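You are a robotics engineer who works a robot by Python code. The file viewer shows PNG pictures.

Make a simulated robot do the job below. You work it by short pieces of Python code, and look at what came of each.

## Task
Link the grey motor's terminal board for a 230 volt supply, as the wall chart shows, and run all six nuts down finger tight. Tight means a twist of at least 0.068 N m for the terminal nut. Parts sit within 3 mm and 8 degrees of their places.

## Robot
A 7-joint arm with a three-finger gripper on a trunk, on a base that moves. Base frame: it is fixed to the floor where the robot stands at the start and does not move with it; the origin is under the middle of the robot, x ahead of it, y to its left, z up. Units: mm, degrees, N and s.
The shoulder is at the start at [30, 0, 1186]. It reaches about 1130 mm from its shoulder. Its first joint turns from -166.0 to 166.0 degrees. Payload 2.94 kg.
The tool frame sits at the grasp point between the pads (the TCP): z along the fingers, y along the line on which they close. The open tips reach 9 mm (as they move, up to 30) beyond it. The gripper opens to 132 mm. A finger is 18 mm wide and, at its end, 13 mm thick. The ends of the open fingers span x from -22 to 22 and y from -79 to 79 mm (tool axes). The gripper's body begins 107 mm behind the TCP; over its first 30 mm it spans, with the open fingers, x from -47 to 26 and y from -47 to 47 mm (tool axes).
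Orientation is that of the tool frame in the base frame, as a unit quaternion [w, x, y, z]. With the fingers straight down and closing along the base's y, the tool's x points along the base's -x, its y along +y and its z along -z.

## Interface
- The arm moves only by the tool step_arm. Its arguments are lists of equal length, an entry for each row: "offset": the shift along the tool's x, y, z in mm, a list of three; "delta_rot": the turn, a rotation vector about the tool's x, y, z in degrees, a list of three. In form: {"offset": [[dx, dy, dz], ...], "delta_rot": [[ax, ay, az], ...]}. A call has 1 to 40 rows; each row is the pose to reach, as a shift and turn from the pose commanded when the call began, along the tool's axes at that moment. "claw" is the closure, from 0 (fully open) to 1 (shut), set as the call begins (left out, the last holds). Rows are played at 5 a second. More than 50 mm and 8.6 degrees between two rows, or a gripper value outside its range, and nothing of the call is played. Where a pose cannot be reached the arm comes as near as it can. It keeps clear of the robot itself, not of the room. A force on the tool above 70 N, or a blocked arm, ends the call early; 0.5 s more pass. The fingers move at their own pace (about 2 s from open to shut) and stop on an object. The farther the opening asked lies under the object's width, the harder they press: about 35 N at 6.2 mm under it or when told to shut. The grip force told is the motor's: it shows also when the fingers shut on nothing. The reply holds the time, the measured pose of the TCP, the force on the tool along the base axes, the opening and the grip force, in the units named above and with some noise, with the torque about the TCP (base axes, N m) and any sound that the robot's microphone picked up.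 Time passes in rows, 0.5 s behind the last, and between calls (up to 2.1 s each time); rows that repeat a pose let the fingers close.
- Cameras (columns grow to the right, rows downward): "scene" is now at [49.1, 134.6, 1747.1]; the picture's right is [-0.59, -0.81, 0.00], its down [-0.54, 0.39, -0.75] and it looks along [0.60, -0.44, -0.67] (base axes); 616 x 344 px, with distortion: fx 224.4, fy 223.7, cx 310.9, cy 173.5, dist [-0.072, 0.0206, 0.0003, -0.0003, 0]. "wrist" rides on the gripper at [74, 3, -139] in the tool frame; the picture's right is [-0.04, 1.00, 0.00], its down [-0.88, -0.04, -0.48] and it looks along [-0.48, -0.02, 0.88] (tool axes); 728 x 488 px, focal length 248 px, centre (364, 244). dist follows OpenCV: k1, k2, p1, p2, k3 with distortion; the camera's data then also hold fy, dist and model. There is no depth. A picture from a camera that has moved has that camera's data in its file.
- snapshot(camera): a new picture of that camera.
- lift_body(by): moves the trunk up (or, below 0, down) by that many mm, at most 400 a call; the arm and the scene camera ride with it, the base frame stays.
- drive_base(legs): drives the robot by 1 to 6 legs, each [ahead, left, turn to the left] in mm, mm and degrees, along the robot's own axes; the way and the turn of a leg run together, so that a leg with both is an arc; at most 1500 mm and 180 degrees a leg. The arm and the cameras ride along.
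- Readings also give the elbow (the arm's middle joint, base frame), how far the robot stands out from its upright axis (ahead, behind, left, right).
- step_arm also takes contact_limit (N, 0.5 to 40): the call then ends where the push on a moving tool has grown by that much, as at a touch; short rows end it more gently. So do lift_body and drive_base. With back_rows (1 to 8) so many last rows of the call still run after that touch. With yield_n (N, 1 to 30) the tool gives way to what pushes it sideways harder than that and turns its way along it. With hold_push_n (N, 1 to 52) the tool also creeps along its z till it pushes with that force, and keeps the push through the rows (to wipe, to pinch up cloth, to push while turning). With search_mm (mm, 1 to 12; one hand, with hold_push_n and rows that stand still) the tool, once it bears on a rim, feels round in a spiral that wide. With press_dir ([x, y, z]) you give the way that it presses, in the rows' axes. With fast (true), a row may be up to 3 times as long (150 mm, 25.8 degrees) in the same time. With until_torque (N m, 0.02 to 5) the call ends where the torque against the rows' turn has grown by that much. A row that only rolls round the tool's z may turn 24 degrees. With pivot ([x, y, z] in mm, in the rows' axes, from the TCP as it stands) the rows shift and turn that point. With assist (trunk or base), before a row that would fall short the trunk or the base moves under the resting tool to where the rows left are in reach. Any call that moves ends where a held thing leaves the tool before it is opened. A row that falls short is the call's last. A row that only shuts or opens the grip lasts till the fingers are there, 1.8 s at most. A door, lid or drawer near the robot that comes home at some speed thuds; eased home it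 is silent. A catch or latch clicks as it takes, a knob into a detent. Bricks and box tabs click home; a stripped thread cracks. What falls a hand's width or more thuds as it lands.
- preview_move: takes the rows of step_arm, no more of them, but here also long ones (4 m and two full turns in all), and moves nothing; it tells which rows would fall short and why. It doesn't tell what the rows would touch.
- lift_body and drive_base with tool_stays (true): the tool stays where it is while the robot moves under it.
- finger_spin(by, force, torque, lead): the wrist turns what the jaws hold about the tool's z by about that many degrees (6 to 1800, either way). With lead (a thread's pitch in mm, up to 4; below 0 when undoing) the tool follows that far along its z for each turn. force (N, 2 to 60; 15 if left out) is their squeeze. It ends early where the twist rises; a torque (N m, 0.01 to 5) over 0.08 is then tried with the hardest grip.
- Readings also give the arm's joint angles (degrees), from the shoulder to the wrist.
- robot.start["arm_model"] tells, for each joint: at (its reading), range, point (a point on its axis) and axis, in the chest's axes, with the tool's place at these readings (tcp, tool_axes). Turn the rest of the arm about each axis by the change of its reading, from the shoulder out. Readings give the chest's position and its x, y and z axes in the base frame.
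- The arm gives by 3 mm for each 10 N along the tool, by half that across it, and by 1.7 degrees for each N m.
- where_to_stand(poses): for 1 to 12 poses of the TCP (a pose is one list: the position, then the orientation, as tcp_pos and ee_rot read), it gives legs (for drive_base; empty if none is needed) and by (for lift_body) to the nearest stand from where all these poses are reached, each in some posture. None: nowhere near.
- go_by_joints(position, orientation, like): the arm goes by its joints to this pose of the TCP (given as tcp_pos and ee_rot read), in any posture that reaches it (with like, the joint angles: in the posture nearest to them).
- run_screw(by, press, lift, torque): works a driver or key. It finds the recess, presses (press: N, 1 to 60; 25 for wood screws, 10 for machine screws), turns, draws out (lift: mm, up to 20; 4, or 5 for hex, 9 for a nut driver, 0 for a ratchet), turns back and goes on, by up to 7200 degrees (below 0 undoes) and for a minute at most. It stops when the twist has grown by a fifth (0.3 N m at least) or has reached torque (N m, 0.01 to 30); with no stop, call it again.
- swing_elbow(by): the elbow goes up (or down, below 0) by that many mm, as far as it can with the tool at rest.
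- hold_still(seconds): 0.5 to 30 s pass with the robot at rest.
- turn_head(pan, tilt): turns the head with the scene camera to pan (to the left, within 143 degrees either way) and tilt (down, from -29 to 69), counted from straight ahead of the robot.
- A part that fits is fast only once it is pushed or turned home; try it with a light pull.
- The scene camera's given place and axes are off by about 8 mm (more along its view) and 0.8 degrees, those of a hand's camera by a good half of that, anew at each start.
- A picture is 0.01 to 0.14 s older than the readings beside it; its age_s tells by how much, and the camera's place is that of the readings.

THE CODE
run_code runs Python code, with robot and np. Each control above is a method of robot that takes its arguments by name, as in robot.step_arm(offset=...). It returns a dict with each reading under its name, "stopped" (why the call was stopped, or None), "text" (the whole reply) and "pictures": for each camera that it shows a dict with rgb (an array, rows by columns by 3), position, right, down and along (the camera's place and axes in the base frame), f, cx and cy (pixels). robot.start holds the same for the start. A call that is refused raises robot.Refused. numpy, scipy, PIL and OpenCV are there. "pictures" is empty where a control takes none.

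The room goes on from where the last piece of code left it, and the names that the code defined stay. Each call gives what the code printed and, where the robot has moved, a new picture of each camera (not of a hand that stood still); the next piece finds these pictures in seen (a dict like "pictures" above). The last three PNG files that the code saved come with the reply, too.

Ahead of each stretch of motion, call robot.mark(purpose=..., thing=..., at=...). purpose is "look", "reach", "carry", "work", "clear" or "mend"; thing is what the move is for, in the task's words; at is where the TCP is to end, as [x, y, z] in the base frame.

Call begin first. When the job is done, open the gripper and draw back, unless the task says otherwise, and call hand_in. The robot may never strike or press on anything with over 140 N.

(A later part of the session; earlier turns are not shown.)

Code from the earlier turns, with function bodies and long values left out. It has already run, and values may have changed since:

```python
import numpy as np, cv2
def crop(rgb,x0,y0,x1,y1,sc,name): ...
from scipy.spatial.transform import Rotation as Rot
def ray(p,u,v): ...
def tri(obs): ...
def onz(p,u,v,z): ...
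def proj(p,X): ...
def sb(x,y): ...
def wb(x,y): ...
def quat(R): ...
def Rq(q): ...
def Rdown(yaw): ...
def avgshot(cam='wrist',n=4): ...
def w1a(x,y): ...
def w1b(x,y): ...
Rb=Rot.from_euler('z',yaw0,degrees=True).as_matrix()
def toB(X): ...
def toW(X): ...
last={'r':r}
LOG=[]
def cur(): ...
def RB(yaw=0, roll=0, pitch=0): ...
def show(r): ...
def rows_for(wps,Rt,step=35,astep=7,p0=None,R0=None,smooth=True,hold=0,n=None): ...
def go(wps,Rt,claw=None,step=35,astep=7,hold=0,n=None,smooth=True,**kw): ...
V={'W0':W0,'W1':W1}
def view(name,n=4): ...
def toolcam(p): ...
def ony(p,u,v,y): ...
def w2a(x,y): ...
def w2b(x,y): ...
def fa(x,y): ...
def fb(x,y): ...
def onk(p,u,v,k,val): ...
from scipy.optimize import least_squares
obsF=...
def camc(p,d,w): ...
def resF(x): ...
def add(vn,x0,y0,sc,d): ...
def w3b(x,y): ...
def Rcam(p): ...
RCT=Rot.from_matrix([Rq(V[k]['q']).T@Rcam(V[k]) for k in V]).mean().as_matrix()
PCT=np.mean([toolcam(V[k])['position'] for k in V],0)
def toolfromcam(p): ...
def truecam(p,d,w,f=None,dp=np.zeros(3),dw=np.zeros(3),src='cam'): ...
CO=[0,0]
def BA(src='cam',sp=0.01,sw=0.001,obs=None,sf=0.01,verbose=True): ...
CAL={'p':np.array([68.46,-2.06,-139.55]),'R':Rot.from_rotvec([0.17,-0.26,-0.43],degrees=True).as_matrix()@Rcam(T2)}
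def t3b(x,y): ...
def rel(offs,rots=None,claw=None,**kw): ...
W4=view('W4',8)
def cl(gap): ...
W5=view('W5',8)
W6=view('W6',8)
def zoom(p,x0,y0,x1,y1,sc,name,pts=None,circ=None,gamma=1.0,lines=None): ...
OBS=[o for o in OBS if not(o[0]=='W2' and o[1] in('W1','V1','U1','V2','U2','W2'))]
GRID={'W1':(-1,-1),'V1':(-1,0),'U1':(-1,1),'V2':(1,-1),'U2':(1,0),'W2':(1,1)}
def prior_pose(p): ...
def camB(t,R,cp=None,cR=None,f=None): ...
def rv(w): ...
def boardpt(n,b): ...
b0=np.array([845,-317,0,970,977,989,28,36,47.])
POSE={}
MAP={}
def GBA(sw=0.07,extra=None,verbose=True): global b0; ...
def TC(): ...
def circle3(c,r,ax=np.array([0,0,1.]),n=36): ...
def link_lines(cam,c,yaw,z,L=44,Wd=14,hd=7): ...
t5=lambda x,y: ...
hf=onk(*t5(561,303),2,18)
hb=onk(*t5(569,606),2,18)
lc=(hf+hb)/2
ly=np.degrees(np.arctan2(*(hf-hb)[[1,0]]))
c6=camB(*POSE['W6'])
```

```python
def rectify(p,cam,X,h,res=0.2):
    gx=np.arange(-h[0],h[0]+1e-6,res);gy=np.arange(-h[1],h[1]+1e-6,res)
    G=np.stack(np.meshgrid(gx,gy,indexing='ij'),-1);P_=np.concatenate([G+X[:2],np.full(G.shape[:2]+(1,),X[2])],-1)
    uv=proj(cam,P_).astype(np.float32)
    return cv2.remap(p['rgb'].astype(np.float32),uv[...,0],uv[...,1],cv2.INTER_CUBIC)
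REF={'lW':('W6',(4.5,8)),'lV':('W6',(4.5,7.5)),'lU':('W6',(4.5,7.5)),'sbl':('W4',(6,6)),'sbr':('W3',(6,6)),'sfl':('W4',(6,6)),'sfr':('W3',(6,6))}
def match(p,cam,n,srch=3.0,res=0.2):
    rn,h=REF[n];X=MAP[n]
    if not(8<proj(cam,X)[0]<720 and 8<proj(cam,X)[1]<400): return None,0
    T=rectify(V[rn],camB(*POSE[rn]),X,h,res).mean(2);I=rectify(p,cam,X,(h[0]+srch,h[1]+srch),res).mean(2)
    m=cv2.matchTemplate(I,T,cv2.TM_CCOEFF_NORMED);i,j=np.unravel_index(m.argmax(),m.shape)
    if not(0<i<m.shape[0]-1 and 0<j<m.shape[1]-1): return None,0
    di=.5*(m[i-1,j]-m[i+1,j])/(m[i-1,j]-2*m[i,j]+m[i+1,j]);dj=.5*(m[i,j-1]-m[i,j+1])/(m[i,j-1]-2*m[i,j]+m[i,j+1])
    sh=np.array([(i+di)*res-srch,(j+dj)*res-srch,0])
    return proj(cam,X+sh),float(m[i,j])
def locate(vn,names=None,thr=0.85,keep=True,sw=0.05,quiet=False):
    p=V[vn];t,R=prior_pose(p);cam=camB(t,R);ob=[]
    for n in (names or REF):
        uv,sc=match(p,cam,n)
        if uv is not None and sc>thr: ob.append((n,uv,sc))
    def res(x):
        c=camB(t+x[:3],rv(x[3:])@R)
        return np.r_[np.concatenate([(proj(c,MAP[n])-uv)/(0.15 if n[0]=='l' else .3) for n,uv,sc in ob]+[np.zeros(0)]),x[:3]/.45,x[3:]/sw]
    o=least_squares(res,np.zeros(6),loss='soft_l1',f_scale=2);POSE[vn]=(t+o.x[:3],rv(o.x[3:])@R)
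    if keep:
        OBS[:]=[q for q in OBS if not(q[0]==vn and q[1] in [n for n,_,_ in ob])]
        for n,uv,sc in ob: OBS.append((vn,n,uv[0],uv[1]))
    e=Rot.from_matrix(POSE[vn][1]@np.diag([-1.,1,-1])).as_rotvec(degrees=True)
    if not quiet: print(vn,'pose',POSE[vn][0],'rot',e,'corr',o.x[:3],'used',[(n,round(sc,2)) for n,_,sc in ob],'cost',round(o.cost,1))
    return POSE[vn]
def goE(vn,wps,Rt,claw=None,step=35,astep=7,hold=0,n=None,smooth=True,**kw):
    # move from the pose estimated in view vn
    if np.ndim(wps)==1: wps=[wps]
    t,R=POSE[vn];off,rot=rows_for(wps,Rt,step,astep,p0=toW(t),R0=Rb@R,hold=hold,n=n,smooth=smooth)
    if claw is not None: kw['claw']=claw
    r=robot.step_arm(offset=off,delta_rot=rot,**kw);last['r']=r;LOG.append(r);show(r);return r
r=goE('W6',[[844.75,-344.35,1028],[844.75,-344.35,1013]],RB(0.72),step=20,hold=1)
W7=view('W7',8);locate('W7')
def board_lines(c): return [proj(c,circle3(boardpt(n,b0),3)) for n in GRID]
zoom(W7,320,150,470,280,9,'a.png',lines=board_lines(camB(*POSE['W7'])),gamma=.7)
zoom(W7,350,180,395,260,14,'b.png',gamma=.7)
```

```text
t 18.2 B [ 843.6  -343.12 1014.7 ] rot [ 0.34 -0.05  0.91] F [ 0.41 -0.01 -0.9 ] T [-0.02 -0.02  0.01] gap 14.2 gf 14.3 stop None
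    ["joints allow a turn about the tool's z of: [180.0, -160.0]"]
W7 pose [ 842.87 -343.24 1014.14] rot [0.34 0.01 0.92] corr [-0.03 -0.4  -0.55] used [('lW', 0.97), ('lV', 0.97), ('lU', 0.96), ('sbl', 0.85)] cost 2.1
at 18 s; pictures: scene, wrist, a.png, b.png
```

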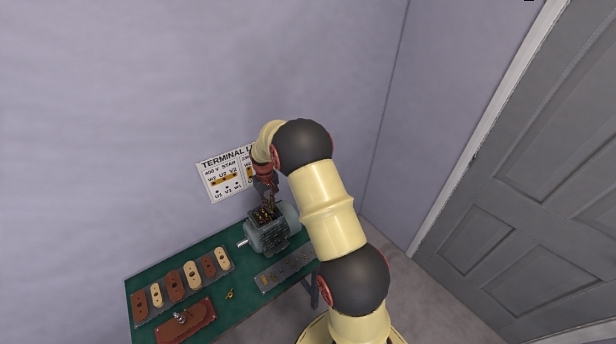

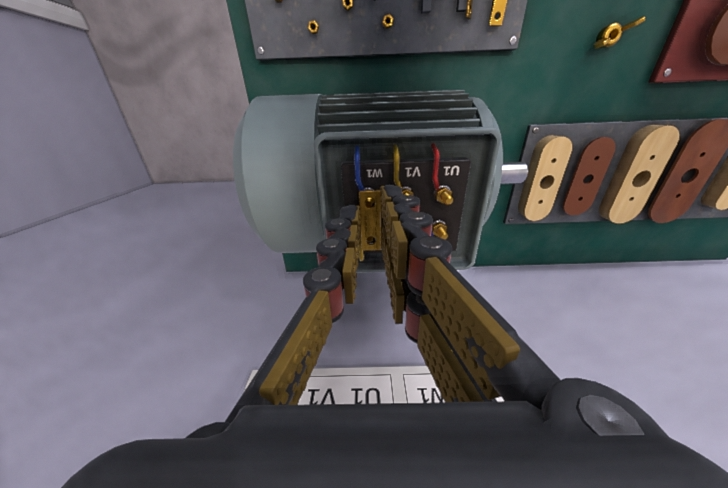

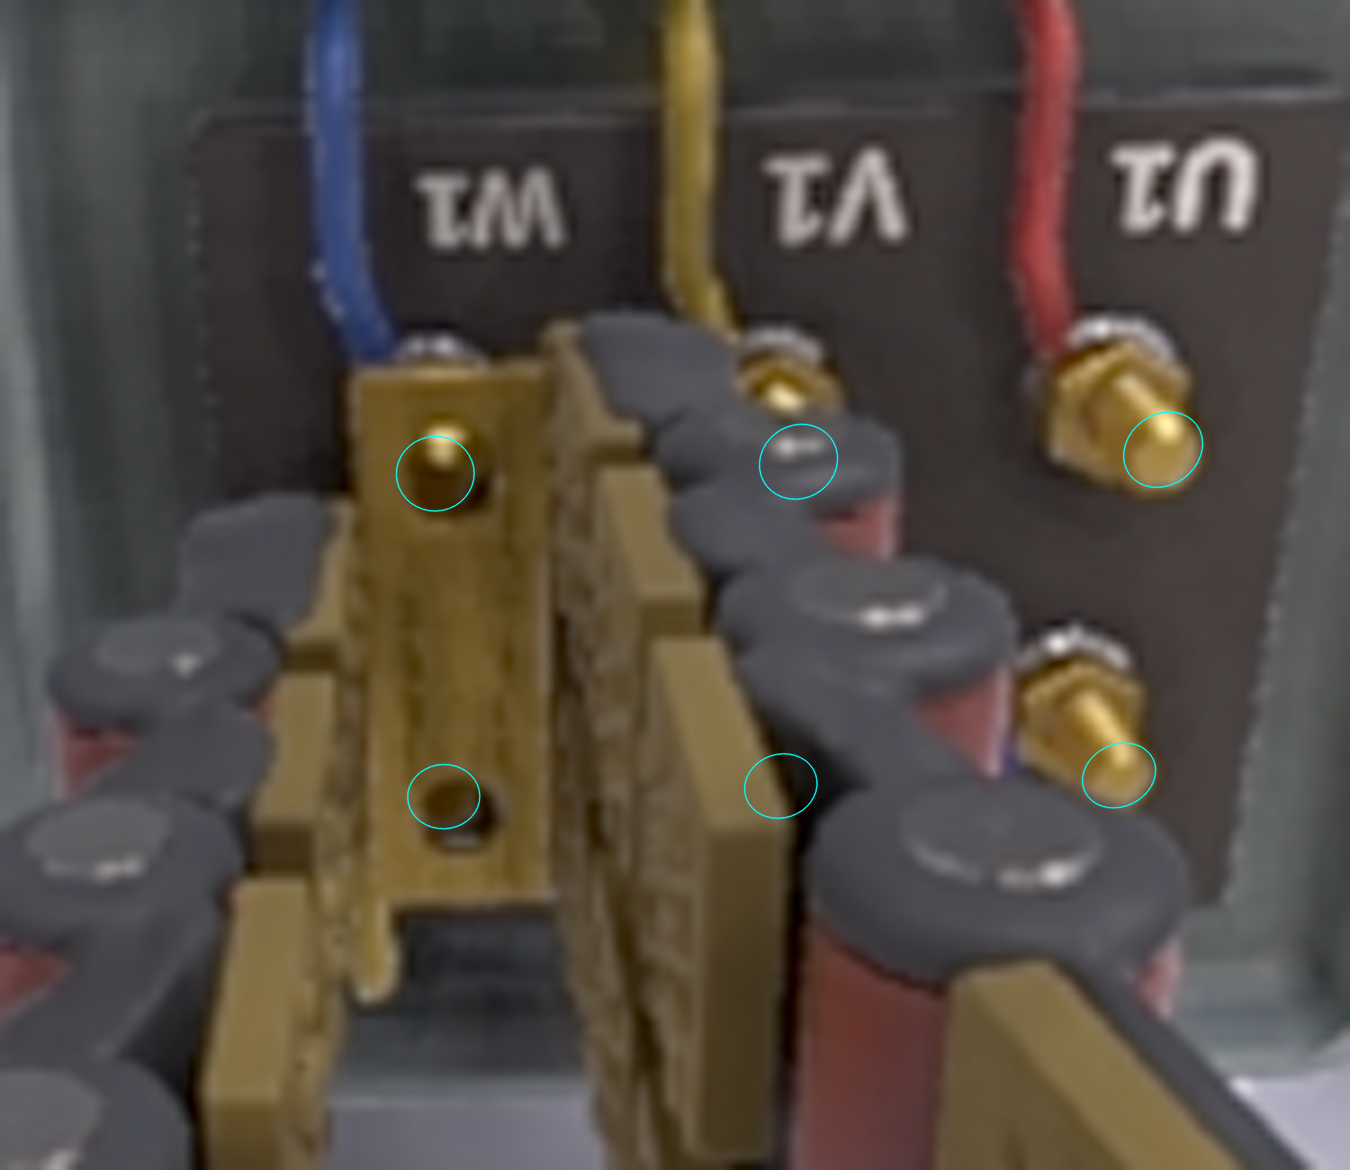

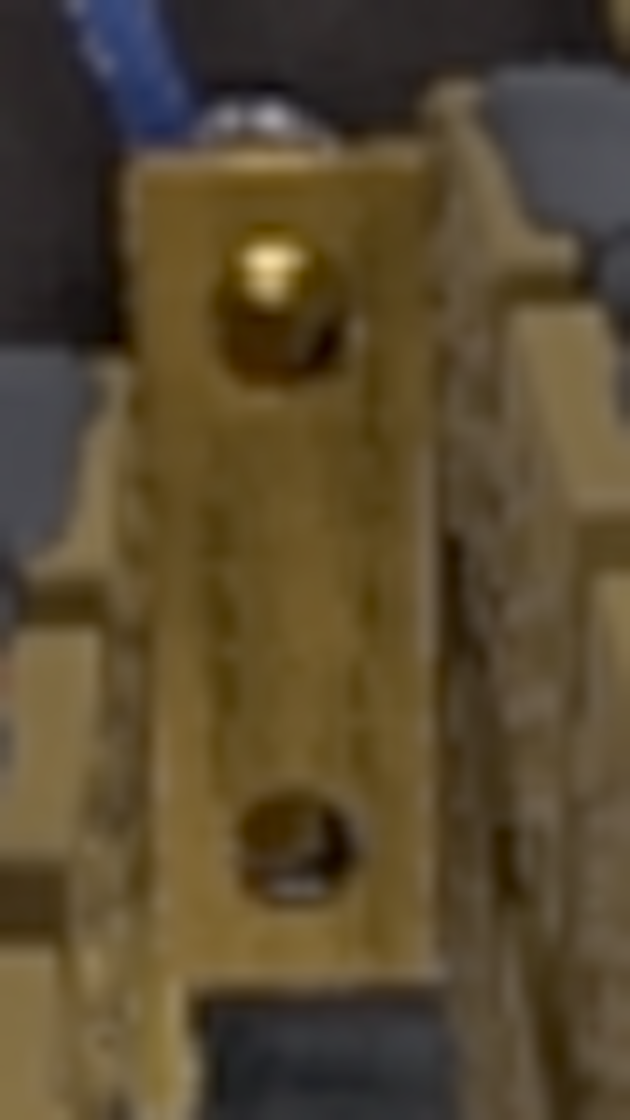

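```python
add('W7',320,150,9,{'U1':(1160,456),'W2':(1118,776),'sU1':(1120,415),'sW2':(1082,720),'cfr':(199,128),'cbl':(1222,907)})
GBA(verbose=False);print(POSE['W7'][0])
def linktarget(col,lc,z):
    c=(boardpt(col[0],b0)+boardpt(col[1],b0))/2;R=Rb.T@RB(b0[2]);t=c-R@np.array([lc[0],lc[1],0]);t[2]=z;return t
hf=onk(*t5(561,303),2,18);hb=onk(*t5(569,606),2,18);lc=(hf+hb)/2+[-.2,.1,0];print(lc)
tg=linktarget(('W1','V2'),lc,1011.3);print(tg)
r=goE('W7',tg,RB(b0[2]),n=2,hold=1)
W8=view('W8',8);locate('W8')
zoom(W8,350,180,395,260,14,'b.png',gamma=.7)
```

```text
cost 66.19999933538215 cam p [  67.74   -2.02 -139.86] [1.35 0.28 3.99] w [ 0.1  -0.12 -0.49] [0.07 0.09 0.11] f 247.52473726842965
board [ 845.62 -316.45    0.63  971.51  978.18  989.21   27.97   37.     45.92] [1.38 0.34 0.14 4.03 4.03 4.02 0.09 0.16 0.15]
fingers [24.24 -0.25 26.96 28.43 22.04  4.26  8.89]
[ 842.84 -343.04 1014.43]
[-1.12 -0.26 18.  ]
[ 844.81 -344.18 1011.3 ]
t 19.1 B [ 845.74 -344.36 1012.5 ] rot [-0.36 -0.07  0.33] F [ 0.11 -0.34  0.  ] T [-0.01 -0.01  0.03] gap 14.2 gf 14.4 stop None
    ["joints allow a turn about the tool's z of: [180.0, -160.0]"]
W8 pose [ 845.01 -344.39 1011.53] rot [-0.42 -0.04  0.4 ] corr [-0.25 -0.46 -0.08] used [('lW', 0.96), ('lV', 0.97), ('lU', 0.96)] cost 0.9
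at 19 s; pictures: scene, wrist, b.png
```

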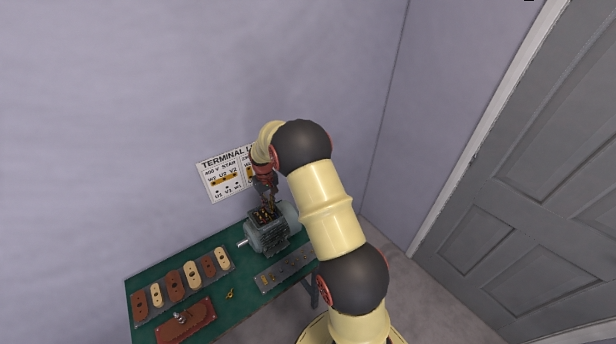

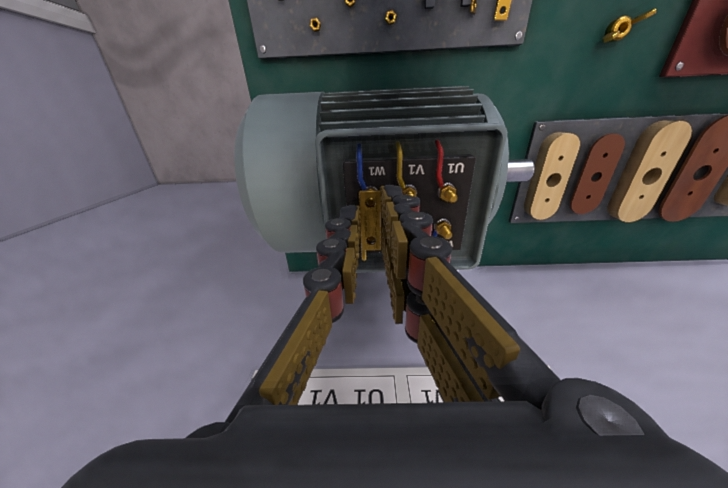

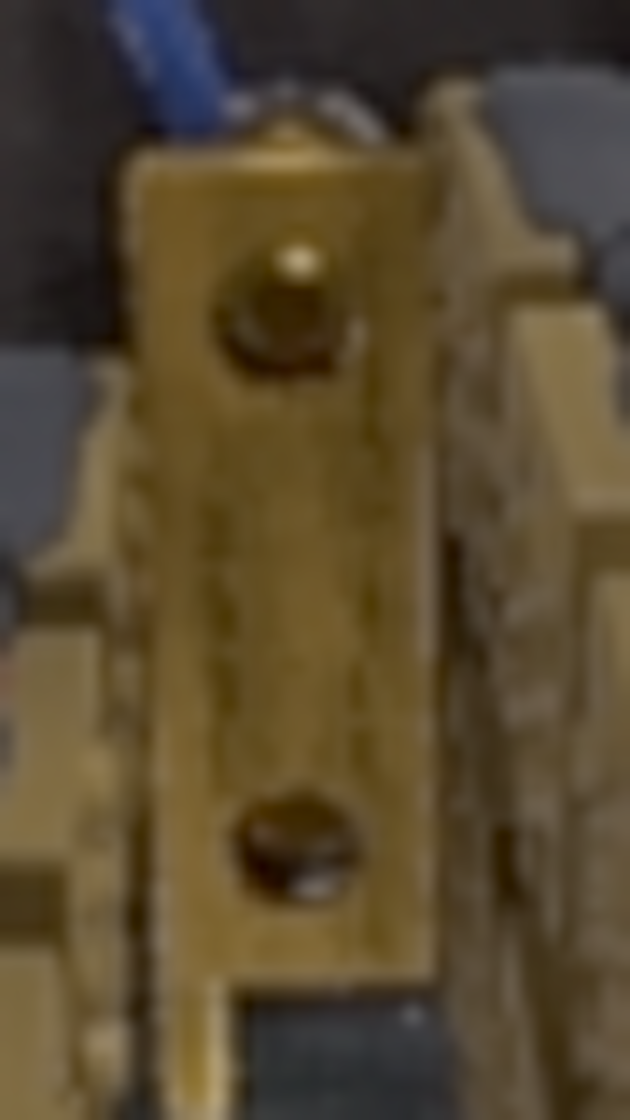

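```python
r=rel([[0.1,0.3,z] for z in [1,2,3,4,5,6.5,8,9.5,11,12,13,14,15]],contact_limit=3)
W9=view('W9',8);locate('W9')
zoom(W9,320,150,470,280,9,'a.png',gamma=.7)
```

```text
t 20.9 B [ 845.   -344.04 1007.7 ] rot [-0.36 -0.07  0.33] F [ 0.89 -0.15  0.  ] T [ 0.01  0.02 -0.01] gap 14.2 gf 14.5 stop stopped in row 6: the force on the tool changed by as much as was asked; the commanded pose now lies on the row's line, as far along as the tool got
    ["joints allow a turn about the tool's z of: [180.0, -160.0]", "stopped in row 6: the force on the tool changed by as much as was asked; the commanded pose now lies on the row's line, as far along as the tool got"]
W9 pose [ 844.42 -343.7  1007.93] rot [-0.36  0.    0.38] corr [-0.39 -0.28  0.04] used [('lW', 0.96), ('lV', 0.97), ('lU', 0.96), ('sbl', 0.86)] cost 1.3
at 21 s; pictures: scene, wrist, a.png
```

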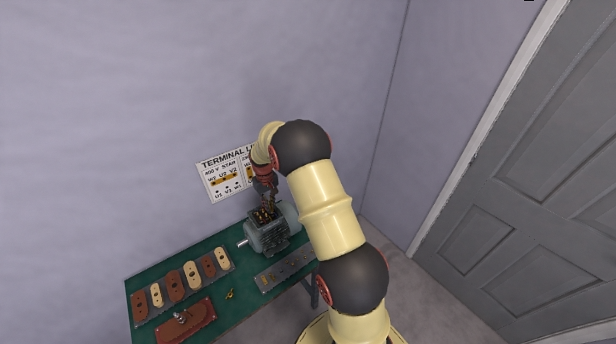

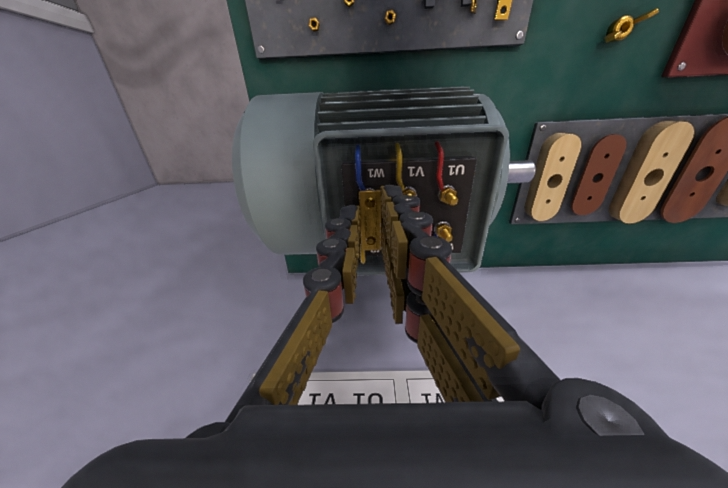

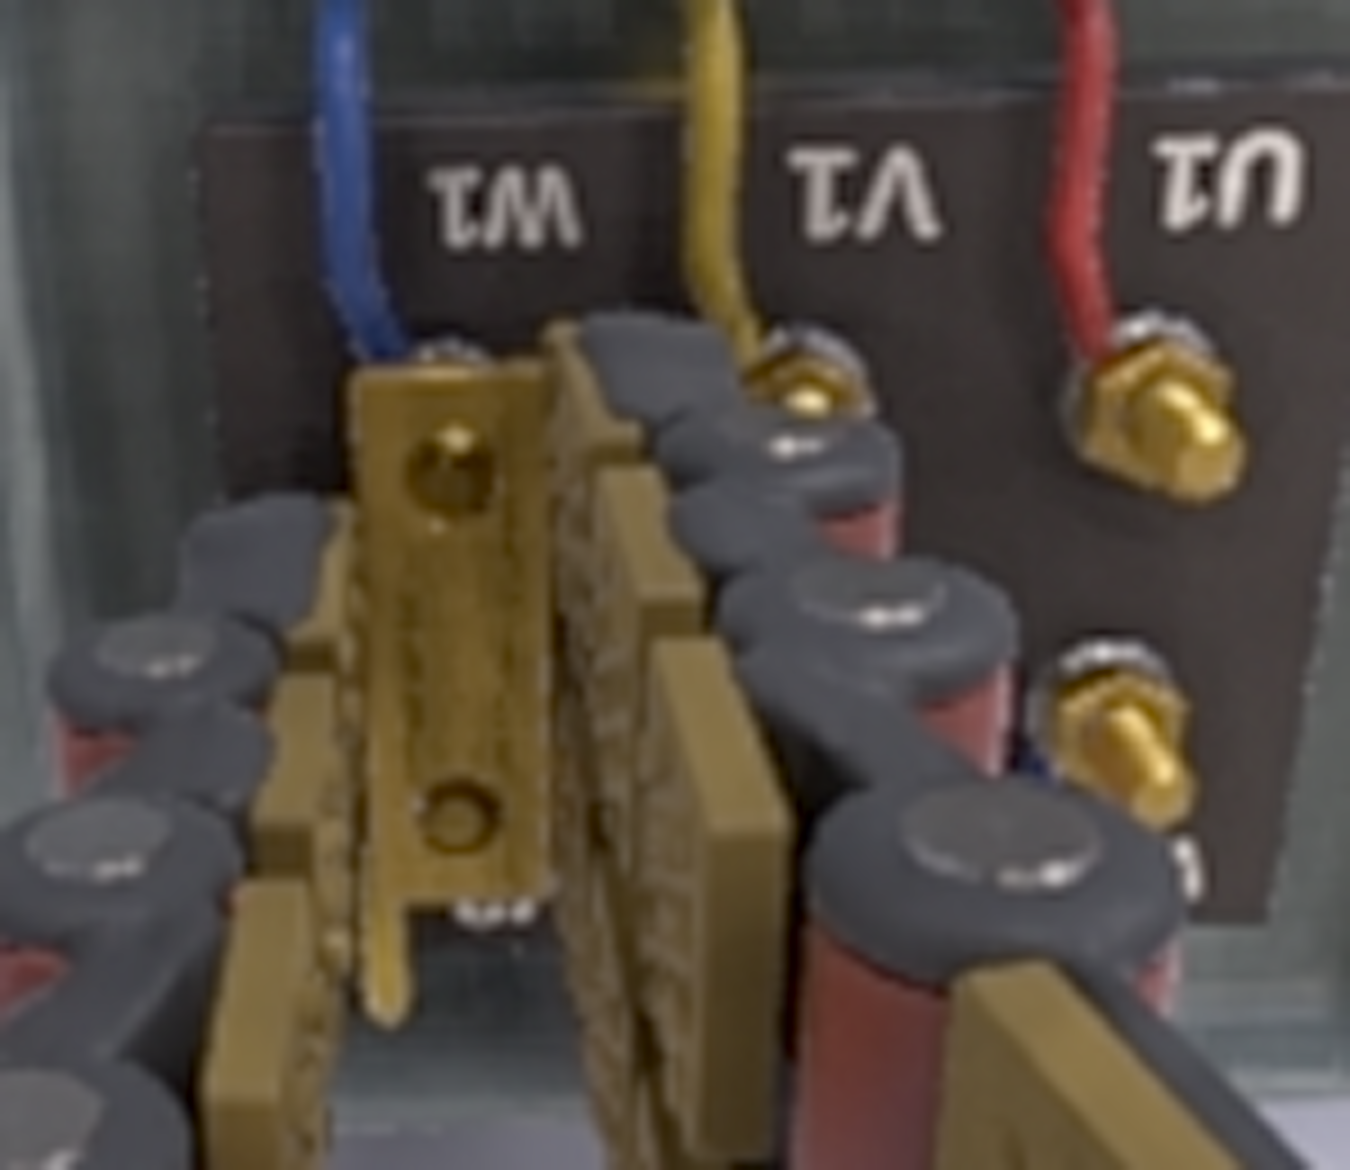

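```python
r=rel([[0,0,z] for z in [1,2,3.5,5,6.5,8,9,10,11,12]],contact_limit=5)
W10=view('W10',8);locate('W10')
zoom(W10,320,150,470,280,9,'a.png',gamma=.7)
```

```text
t 23.1 B [ 845.55 -343.58  997.3 ] rot [-0.36 -0.07  0.33] F [2.01 1.19 0.3 ] T [-0.02 -0.03  0.  ] gap 14.2 gf 14.2 stop None
    ["joints allow a turn about the tool's z of: [180.0, -160.0]"]
W10 pose [ 845.45 -343.75  996.59] rot [-0.37 -0.04  0.42] corr [ 0.37 -0.72 -0.36] used [('lW', 0.96), ('lV', 0.97), ('lU', 0.96)] cost 2.2
at 23 s; pictures: scene, wrist, a.png
```

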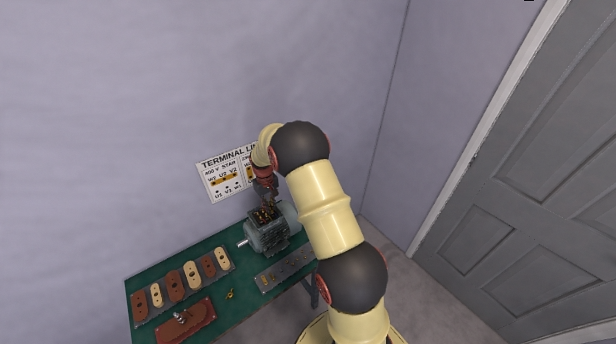

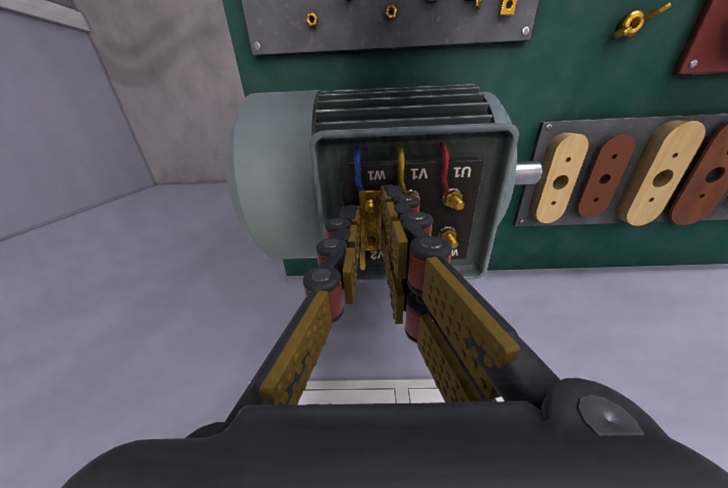

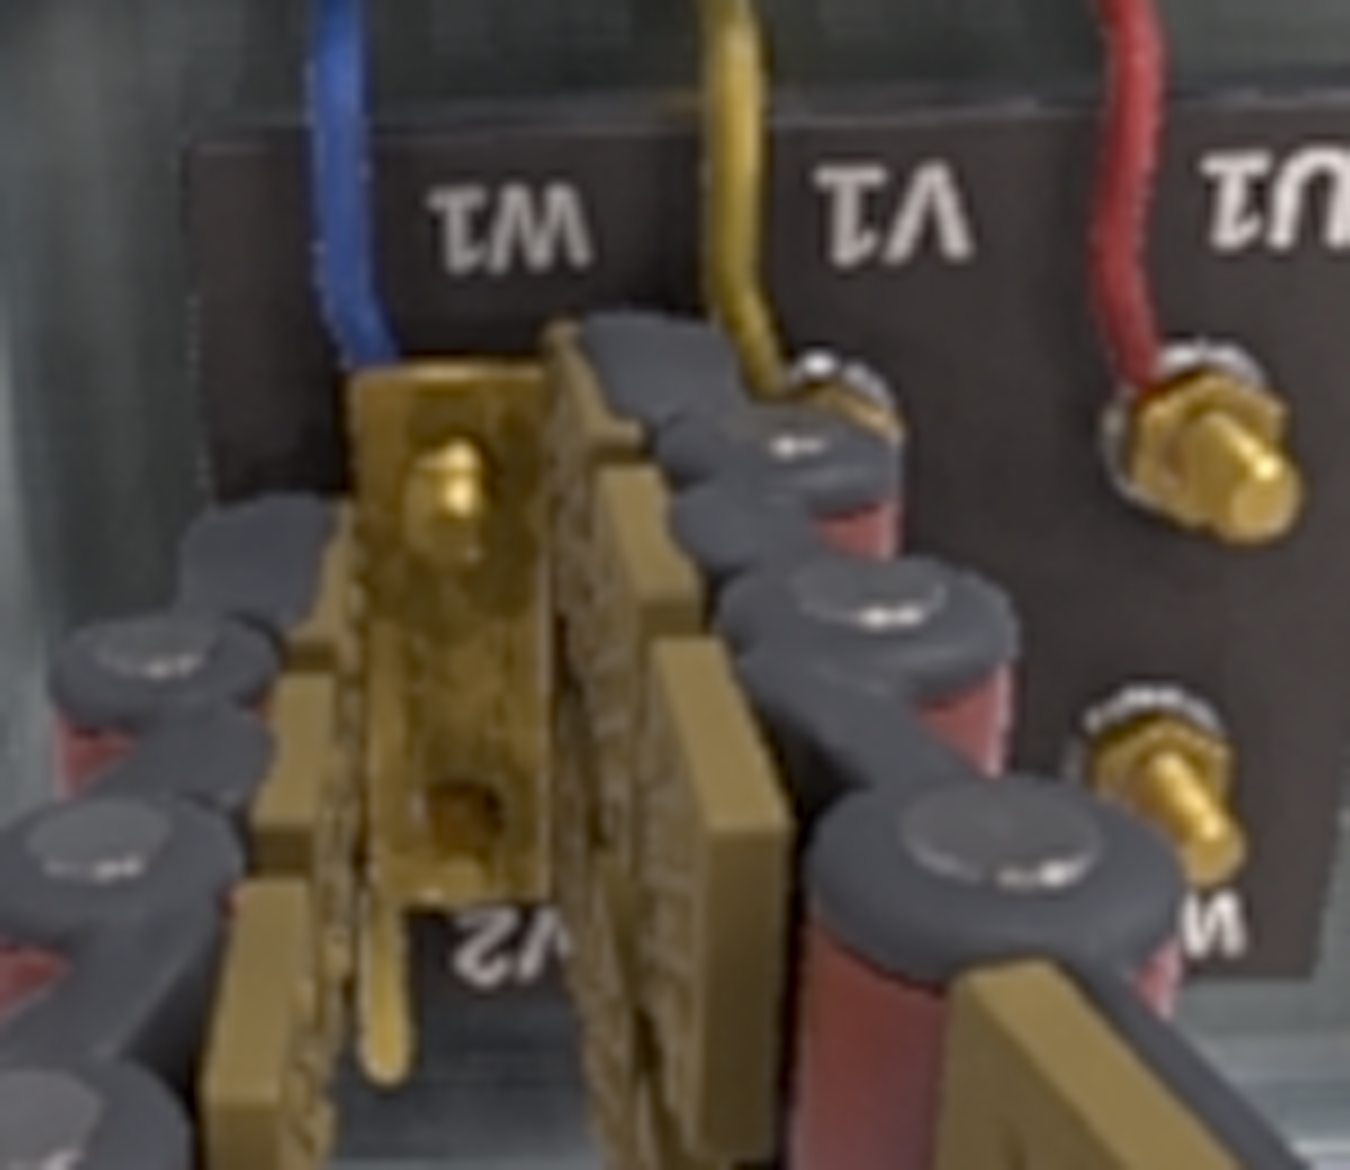

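```python
robot.mark(purpose="clear",thing="first link",at=toW([840,-344,1030]).tolist())
r=rel([[0,0,0]]*3+[[0,0,-6],[0,0,-16],[4,0,-30]],claw=cl(18.5))
W11=view('W11',8);locate('W11')
zoom(W11,320,150,470,280,9,'a.png',gamma=.7)
```

```text
t 25.2 B [ 840.46 -343.57 1026.4 ] rot [-0.36 -0.07  0.33] F [-0.11 -0.38  0.  ] T [-0.01  0.03  0.01] gap 19.7 gf 0.2 stop None
    ["joints allow a turn about the tool's z of: [180.0, -160.0]"]
W11 pose [ 841.04 -343.9  1025.47] rot [-0.39 -0.06  0.38] corr [ 0.09 -0.47 -0.2 ] used [('lW', 0.98), ('lV', 0.98), ('lU', 0.98)] cost 0.8
at 25 s; pictures: scene, wrist, a.png
```

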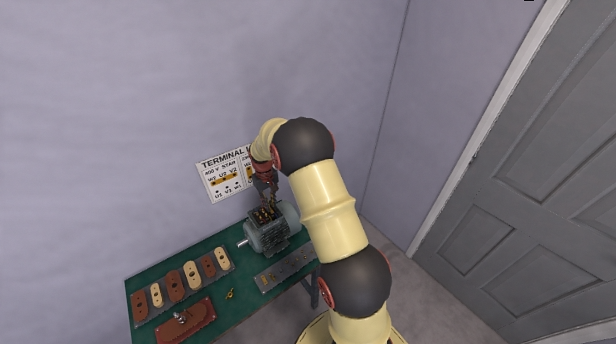

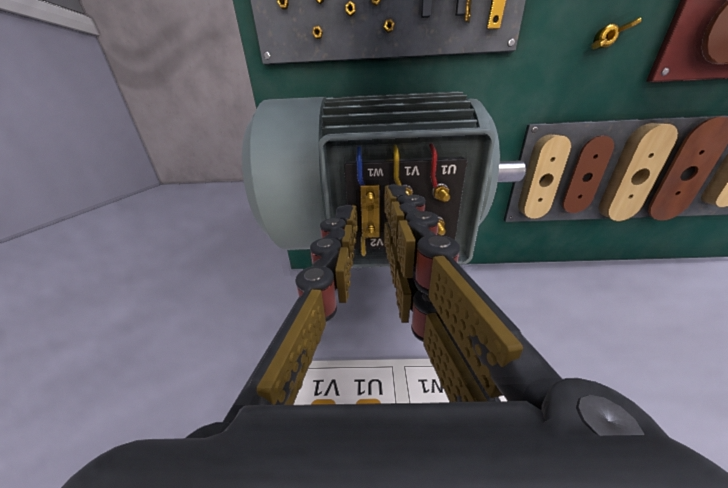

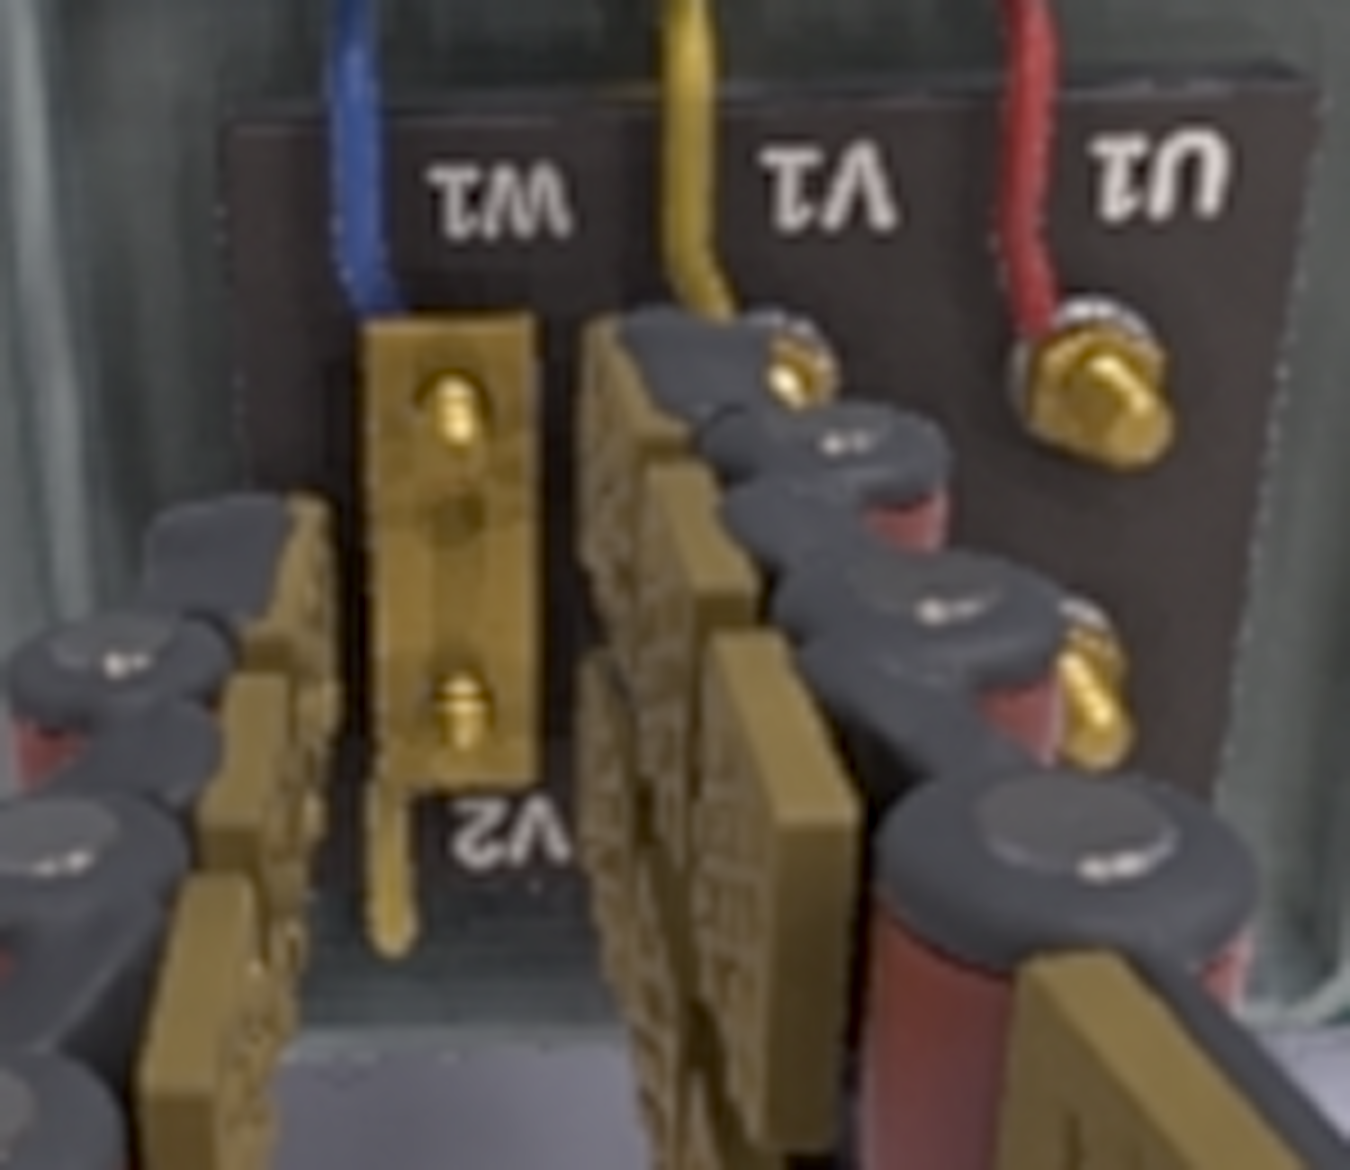

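```python
def C(v): return camB(*POSE[v])
def pv(v,x0,y0,sc,x,y): return (C(v),x0+x/sc-.5,y0+y/sc-.5)
zt=MAP['tfl'][2];print('tray',zt)
print('low front',[onz(*q,zt+.8) for q in [pv('W5',300,165,8,1157,65),pv('W4',300,165,8,1178,90),pv('W3',330,140,9,906,176)]])
print('low back',onz(*pv('W6',350,0,12,812,425),zt+.8),onz(*pv('W5',300,165,8,1135,555),zt+.8))
print('up front',tri([pv('W5',300,165,8,1073,115),pv('W3',330,140,9,832,208),pv('W2',268,120,6,1080,152)]))
print('up back',tri([pv('W6',350,0,12,745,415),pv('W2',268,120,6,1072,342)]))
for zz in(781.5,783.5): print('blk1',[onz(*pv('W6',350,0,12,*c),zz) for c in[(250,130),(348,128),(352,360),(255,365)]],'blk2',[onz(*pv('W6',350,0,12,*c),zz) for c in[(658,103),(652,342)]])
def box_lines(cam,c,R,h):
    s_=np.array([[1,1],[1,-1],[-1,-1],[-1,1]])
    return [proj(cam,np.c_[s_*h[:2],np.full(4,z)]@R.T+c) for z in(h[2],-h[2])]
zoom(W5,420,165,460,250,12,'a.png',gamma=.7)
zoom(V['W7'],410,0,520,40,12,'b.png',gamma=.7)
print(MAP['L3f'],MAP['L3b'])
```

```text
tray 775.7894763610234
low front [array([ 641.74, -222.76,  776.59]), array([ 642.31, -222.84,  776.59]), array([ 642.22, -222.96,  776.59])]
low back [ 684.36 -220.73  776.59] [ 687.33 -219.49  776.59]
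up front (array([ 644.24, -230.6 ,  781.36]), [0.2, 0.3, 0.1])
up back (array([ 686.15, -229.93,  790.45]), [0.1, 0.1])
blk1 [array([ 660.42, -278.58,  781.5 ]), array([ 660.63, -268.89,  781.5 ]), array([ 678.41, -268.64,  781.5 ]), array([ 678.44, -278.51,  781.5 ])] blk2 [array([ 659.94, -238.35,  781.5 ]), array([ 678.14, -238.21,  781.5 ])]
blk1 [array([ 660.95, -278.63,  783.5 ]), array([ 661.16, -268.99,  783.5 ]), array([ 678.85, -268.74,  783.5 ]), array([ 678.87, -278.56,  783.5 ])] blk2 [array([ 660.47, -238.6 ,  783.5 ]), array([ 678.58, -238.46,  783.5 ])]
[ 657.47 -192.05  786.82] [ 685.31 -193.46  786.82]
at 25 s; pictures: a.png, b.png
```

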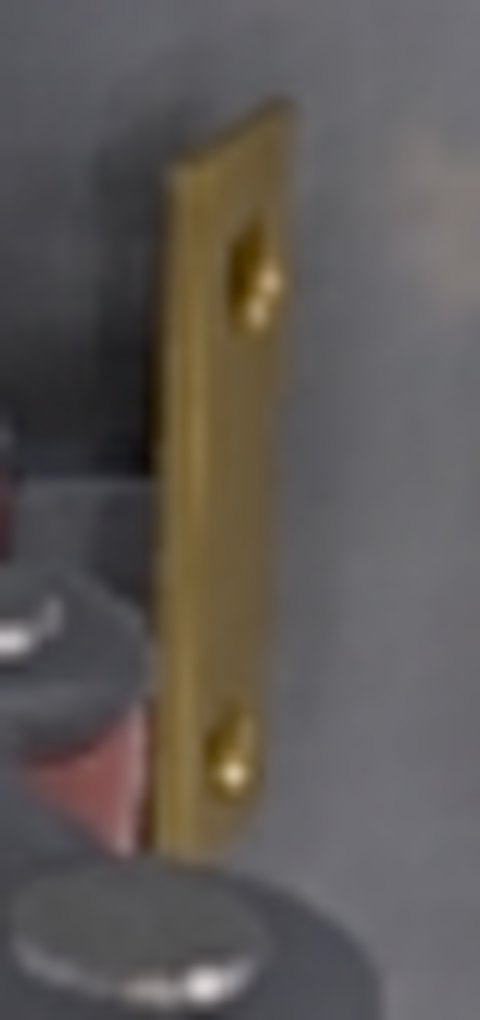

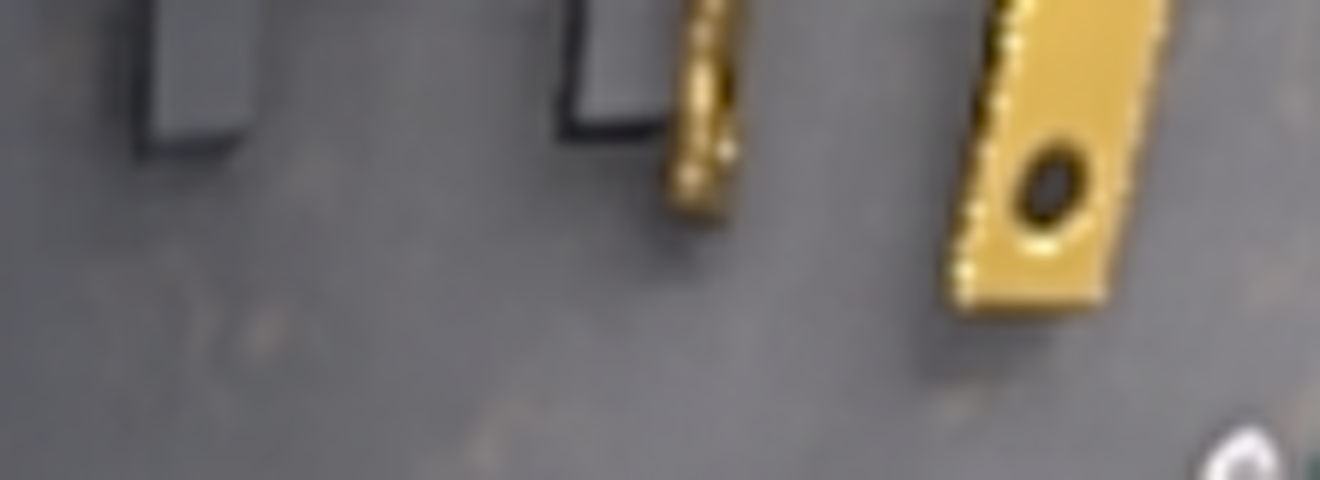

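```python
robot.mark(purpose="reach",thing="second link",at=toW([671.4,-192.75,804.5]).tolist())
r=goE('W11',[[790,-310,1045],[680,-205,1010],[671.4,-192.75,880],[671.4,-192.75,824]],RB(-2.9),claw=cl(23),step=45,hold=1)
W12=view('W12',8);locate('W12')
zoom(W12,280,140,460,270,8,'a.png',gamma=.7,lines=link_lines(C('W12'),(MAP['L3f']+MAP['L3b'])/2,-2.9,786.8))
```

```text
t 28.7 B [ 671.66 -192.49  825.5 ] rot [ 0.11 -0.02 -2.45] F [-0.45 -0.49  0.  ] T [ 0.    0.   -0.02] gap 23.6 gf 0.1 stop None
    ["joints allow a turn about the tool's z of: [160.0, -180.0]"]
W12 pose [ 671.28 -192.47  825.72] rot [ 0.15  0.01 -2.53] corr [-0.13 -0.45  0.16] used [('sbr', 0.94), ('sfl', 0.88)] cost 1.0
at 29 s; pictures: scene, wrist, a.png
```

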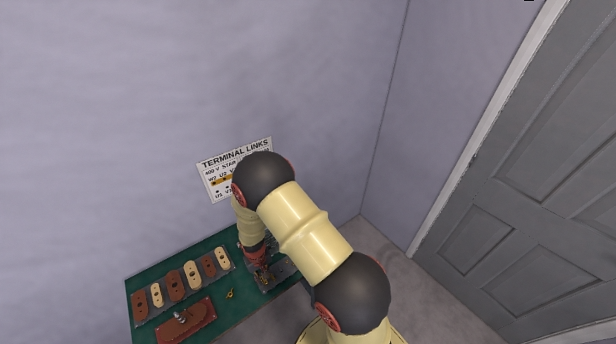

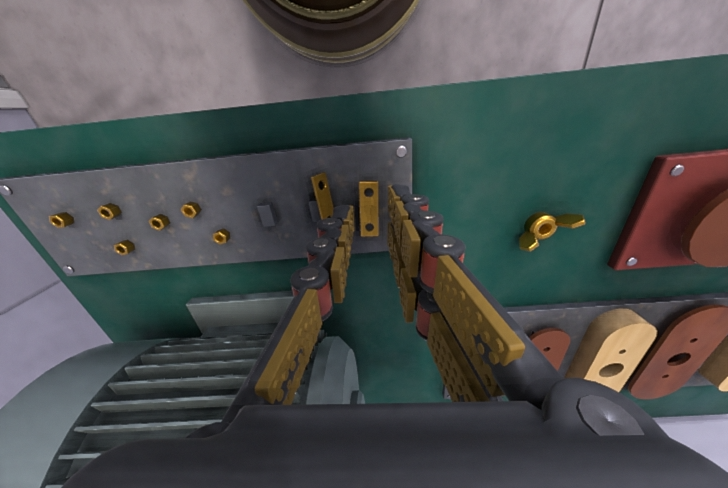

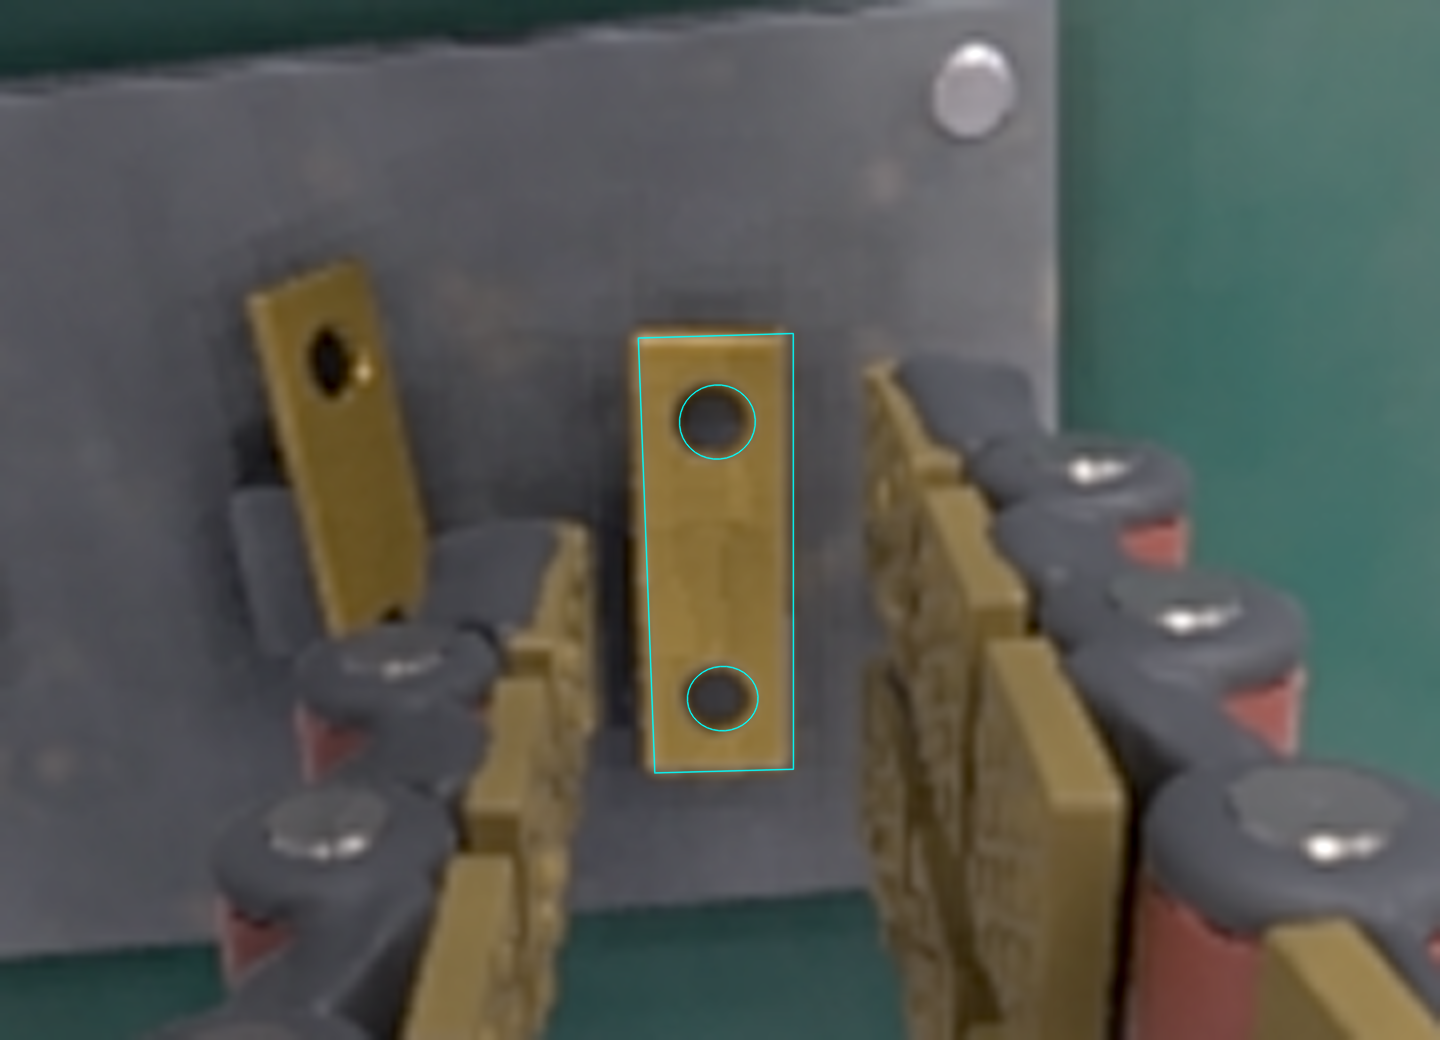

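```python
r=goE('W12',[671.3,-193.1,804.7],RB(-2.7),n=3,hold=1)
r=rel([[0,0,0]]*4,claw=cl(10))
W13=view('W13',8);locate('W13')
zoom(W13,280,140,460,270,8,'a.png',gamma=.7,lines=link_lines(TC(),[0,-.25],0,18))
```

```text
t 29.7 B [ 671.   -191.89  803.2 ] rot [ 0.13  0.1  -2.45] F [-0.36  0.21 -0.2 ] T [0.01 0.03 0.  ] gap 23.6 gf 0.0 stop None
    ["joints allow a turn about the tool's z of: [160.0, -180.0]"]
t 31.3 B [ 672.66 -192.26  803.5 ] rot [-0.08  0.24 -3.03] F [ 0.04 -0.22  0.4 ] T [-0.04 -0.03  0.02] gap 13.9 gf 14.4 stop None
    ['mean force: [0.11, 0.08, 0.08]', "joints allow a turn about the tool's z of: [160.0, -180.0]"]
W13 pose [ 671.79 -192.88  803.78] rot [-0.06  0.23 -3.03] corr [-0.26 -0.72  0.66] used [('sbr', 0.91), ('sfl', 0.92)] cost 3.2
at 31 s; pictures: scene, wrist, a.png
```

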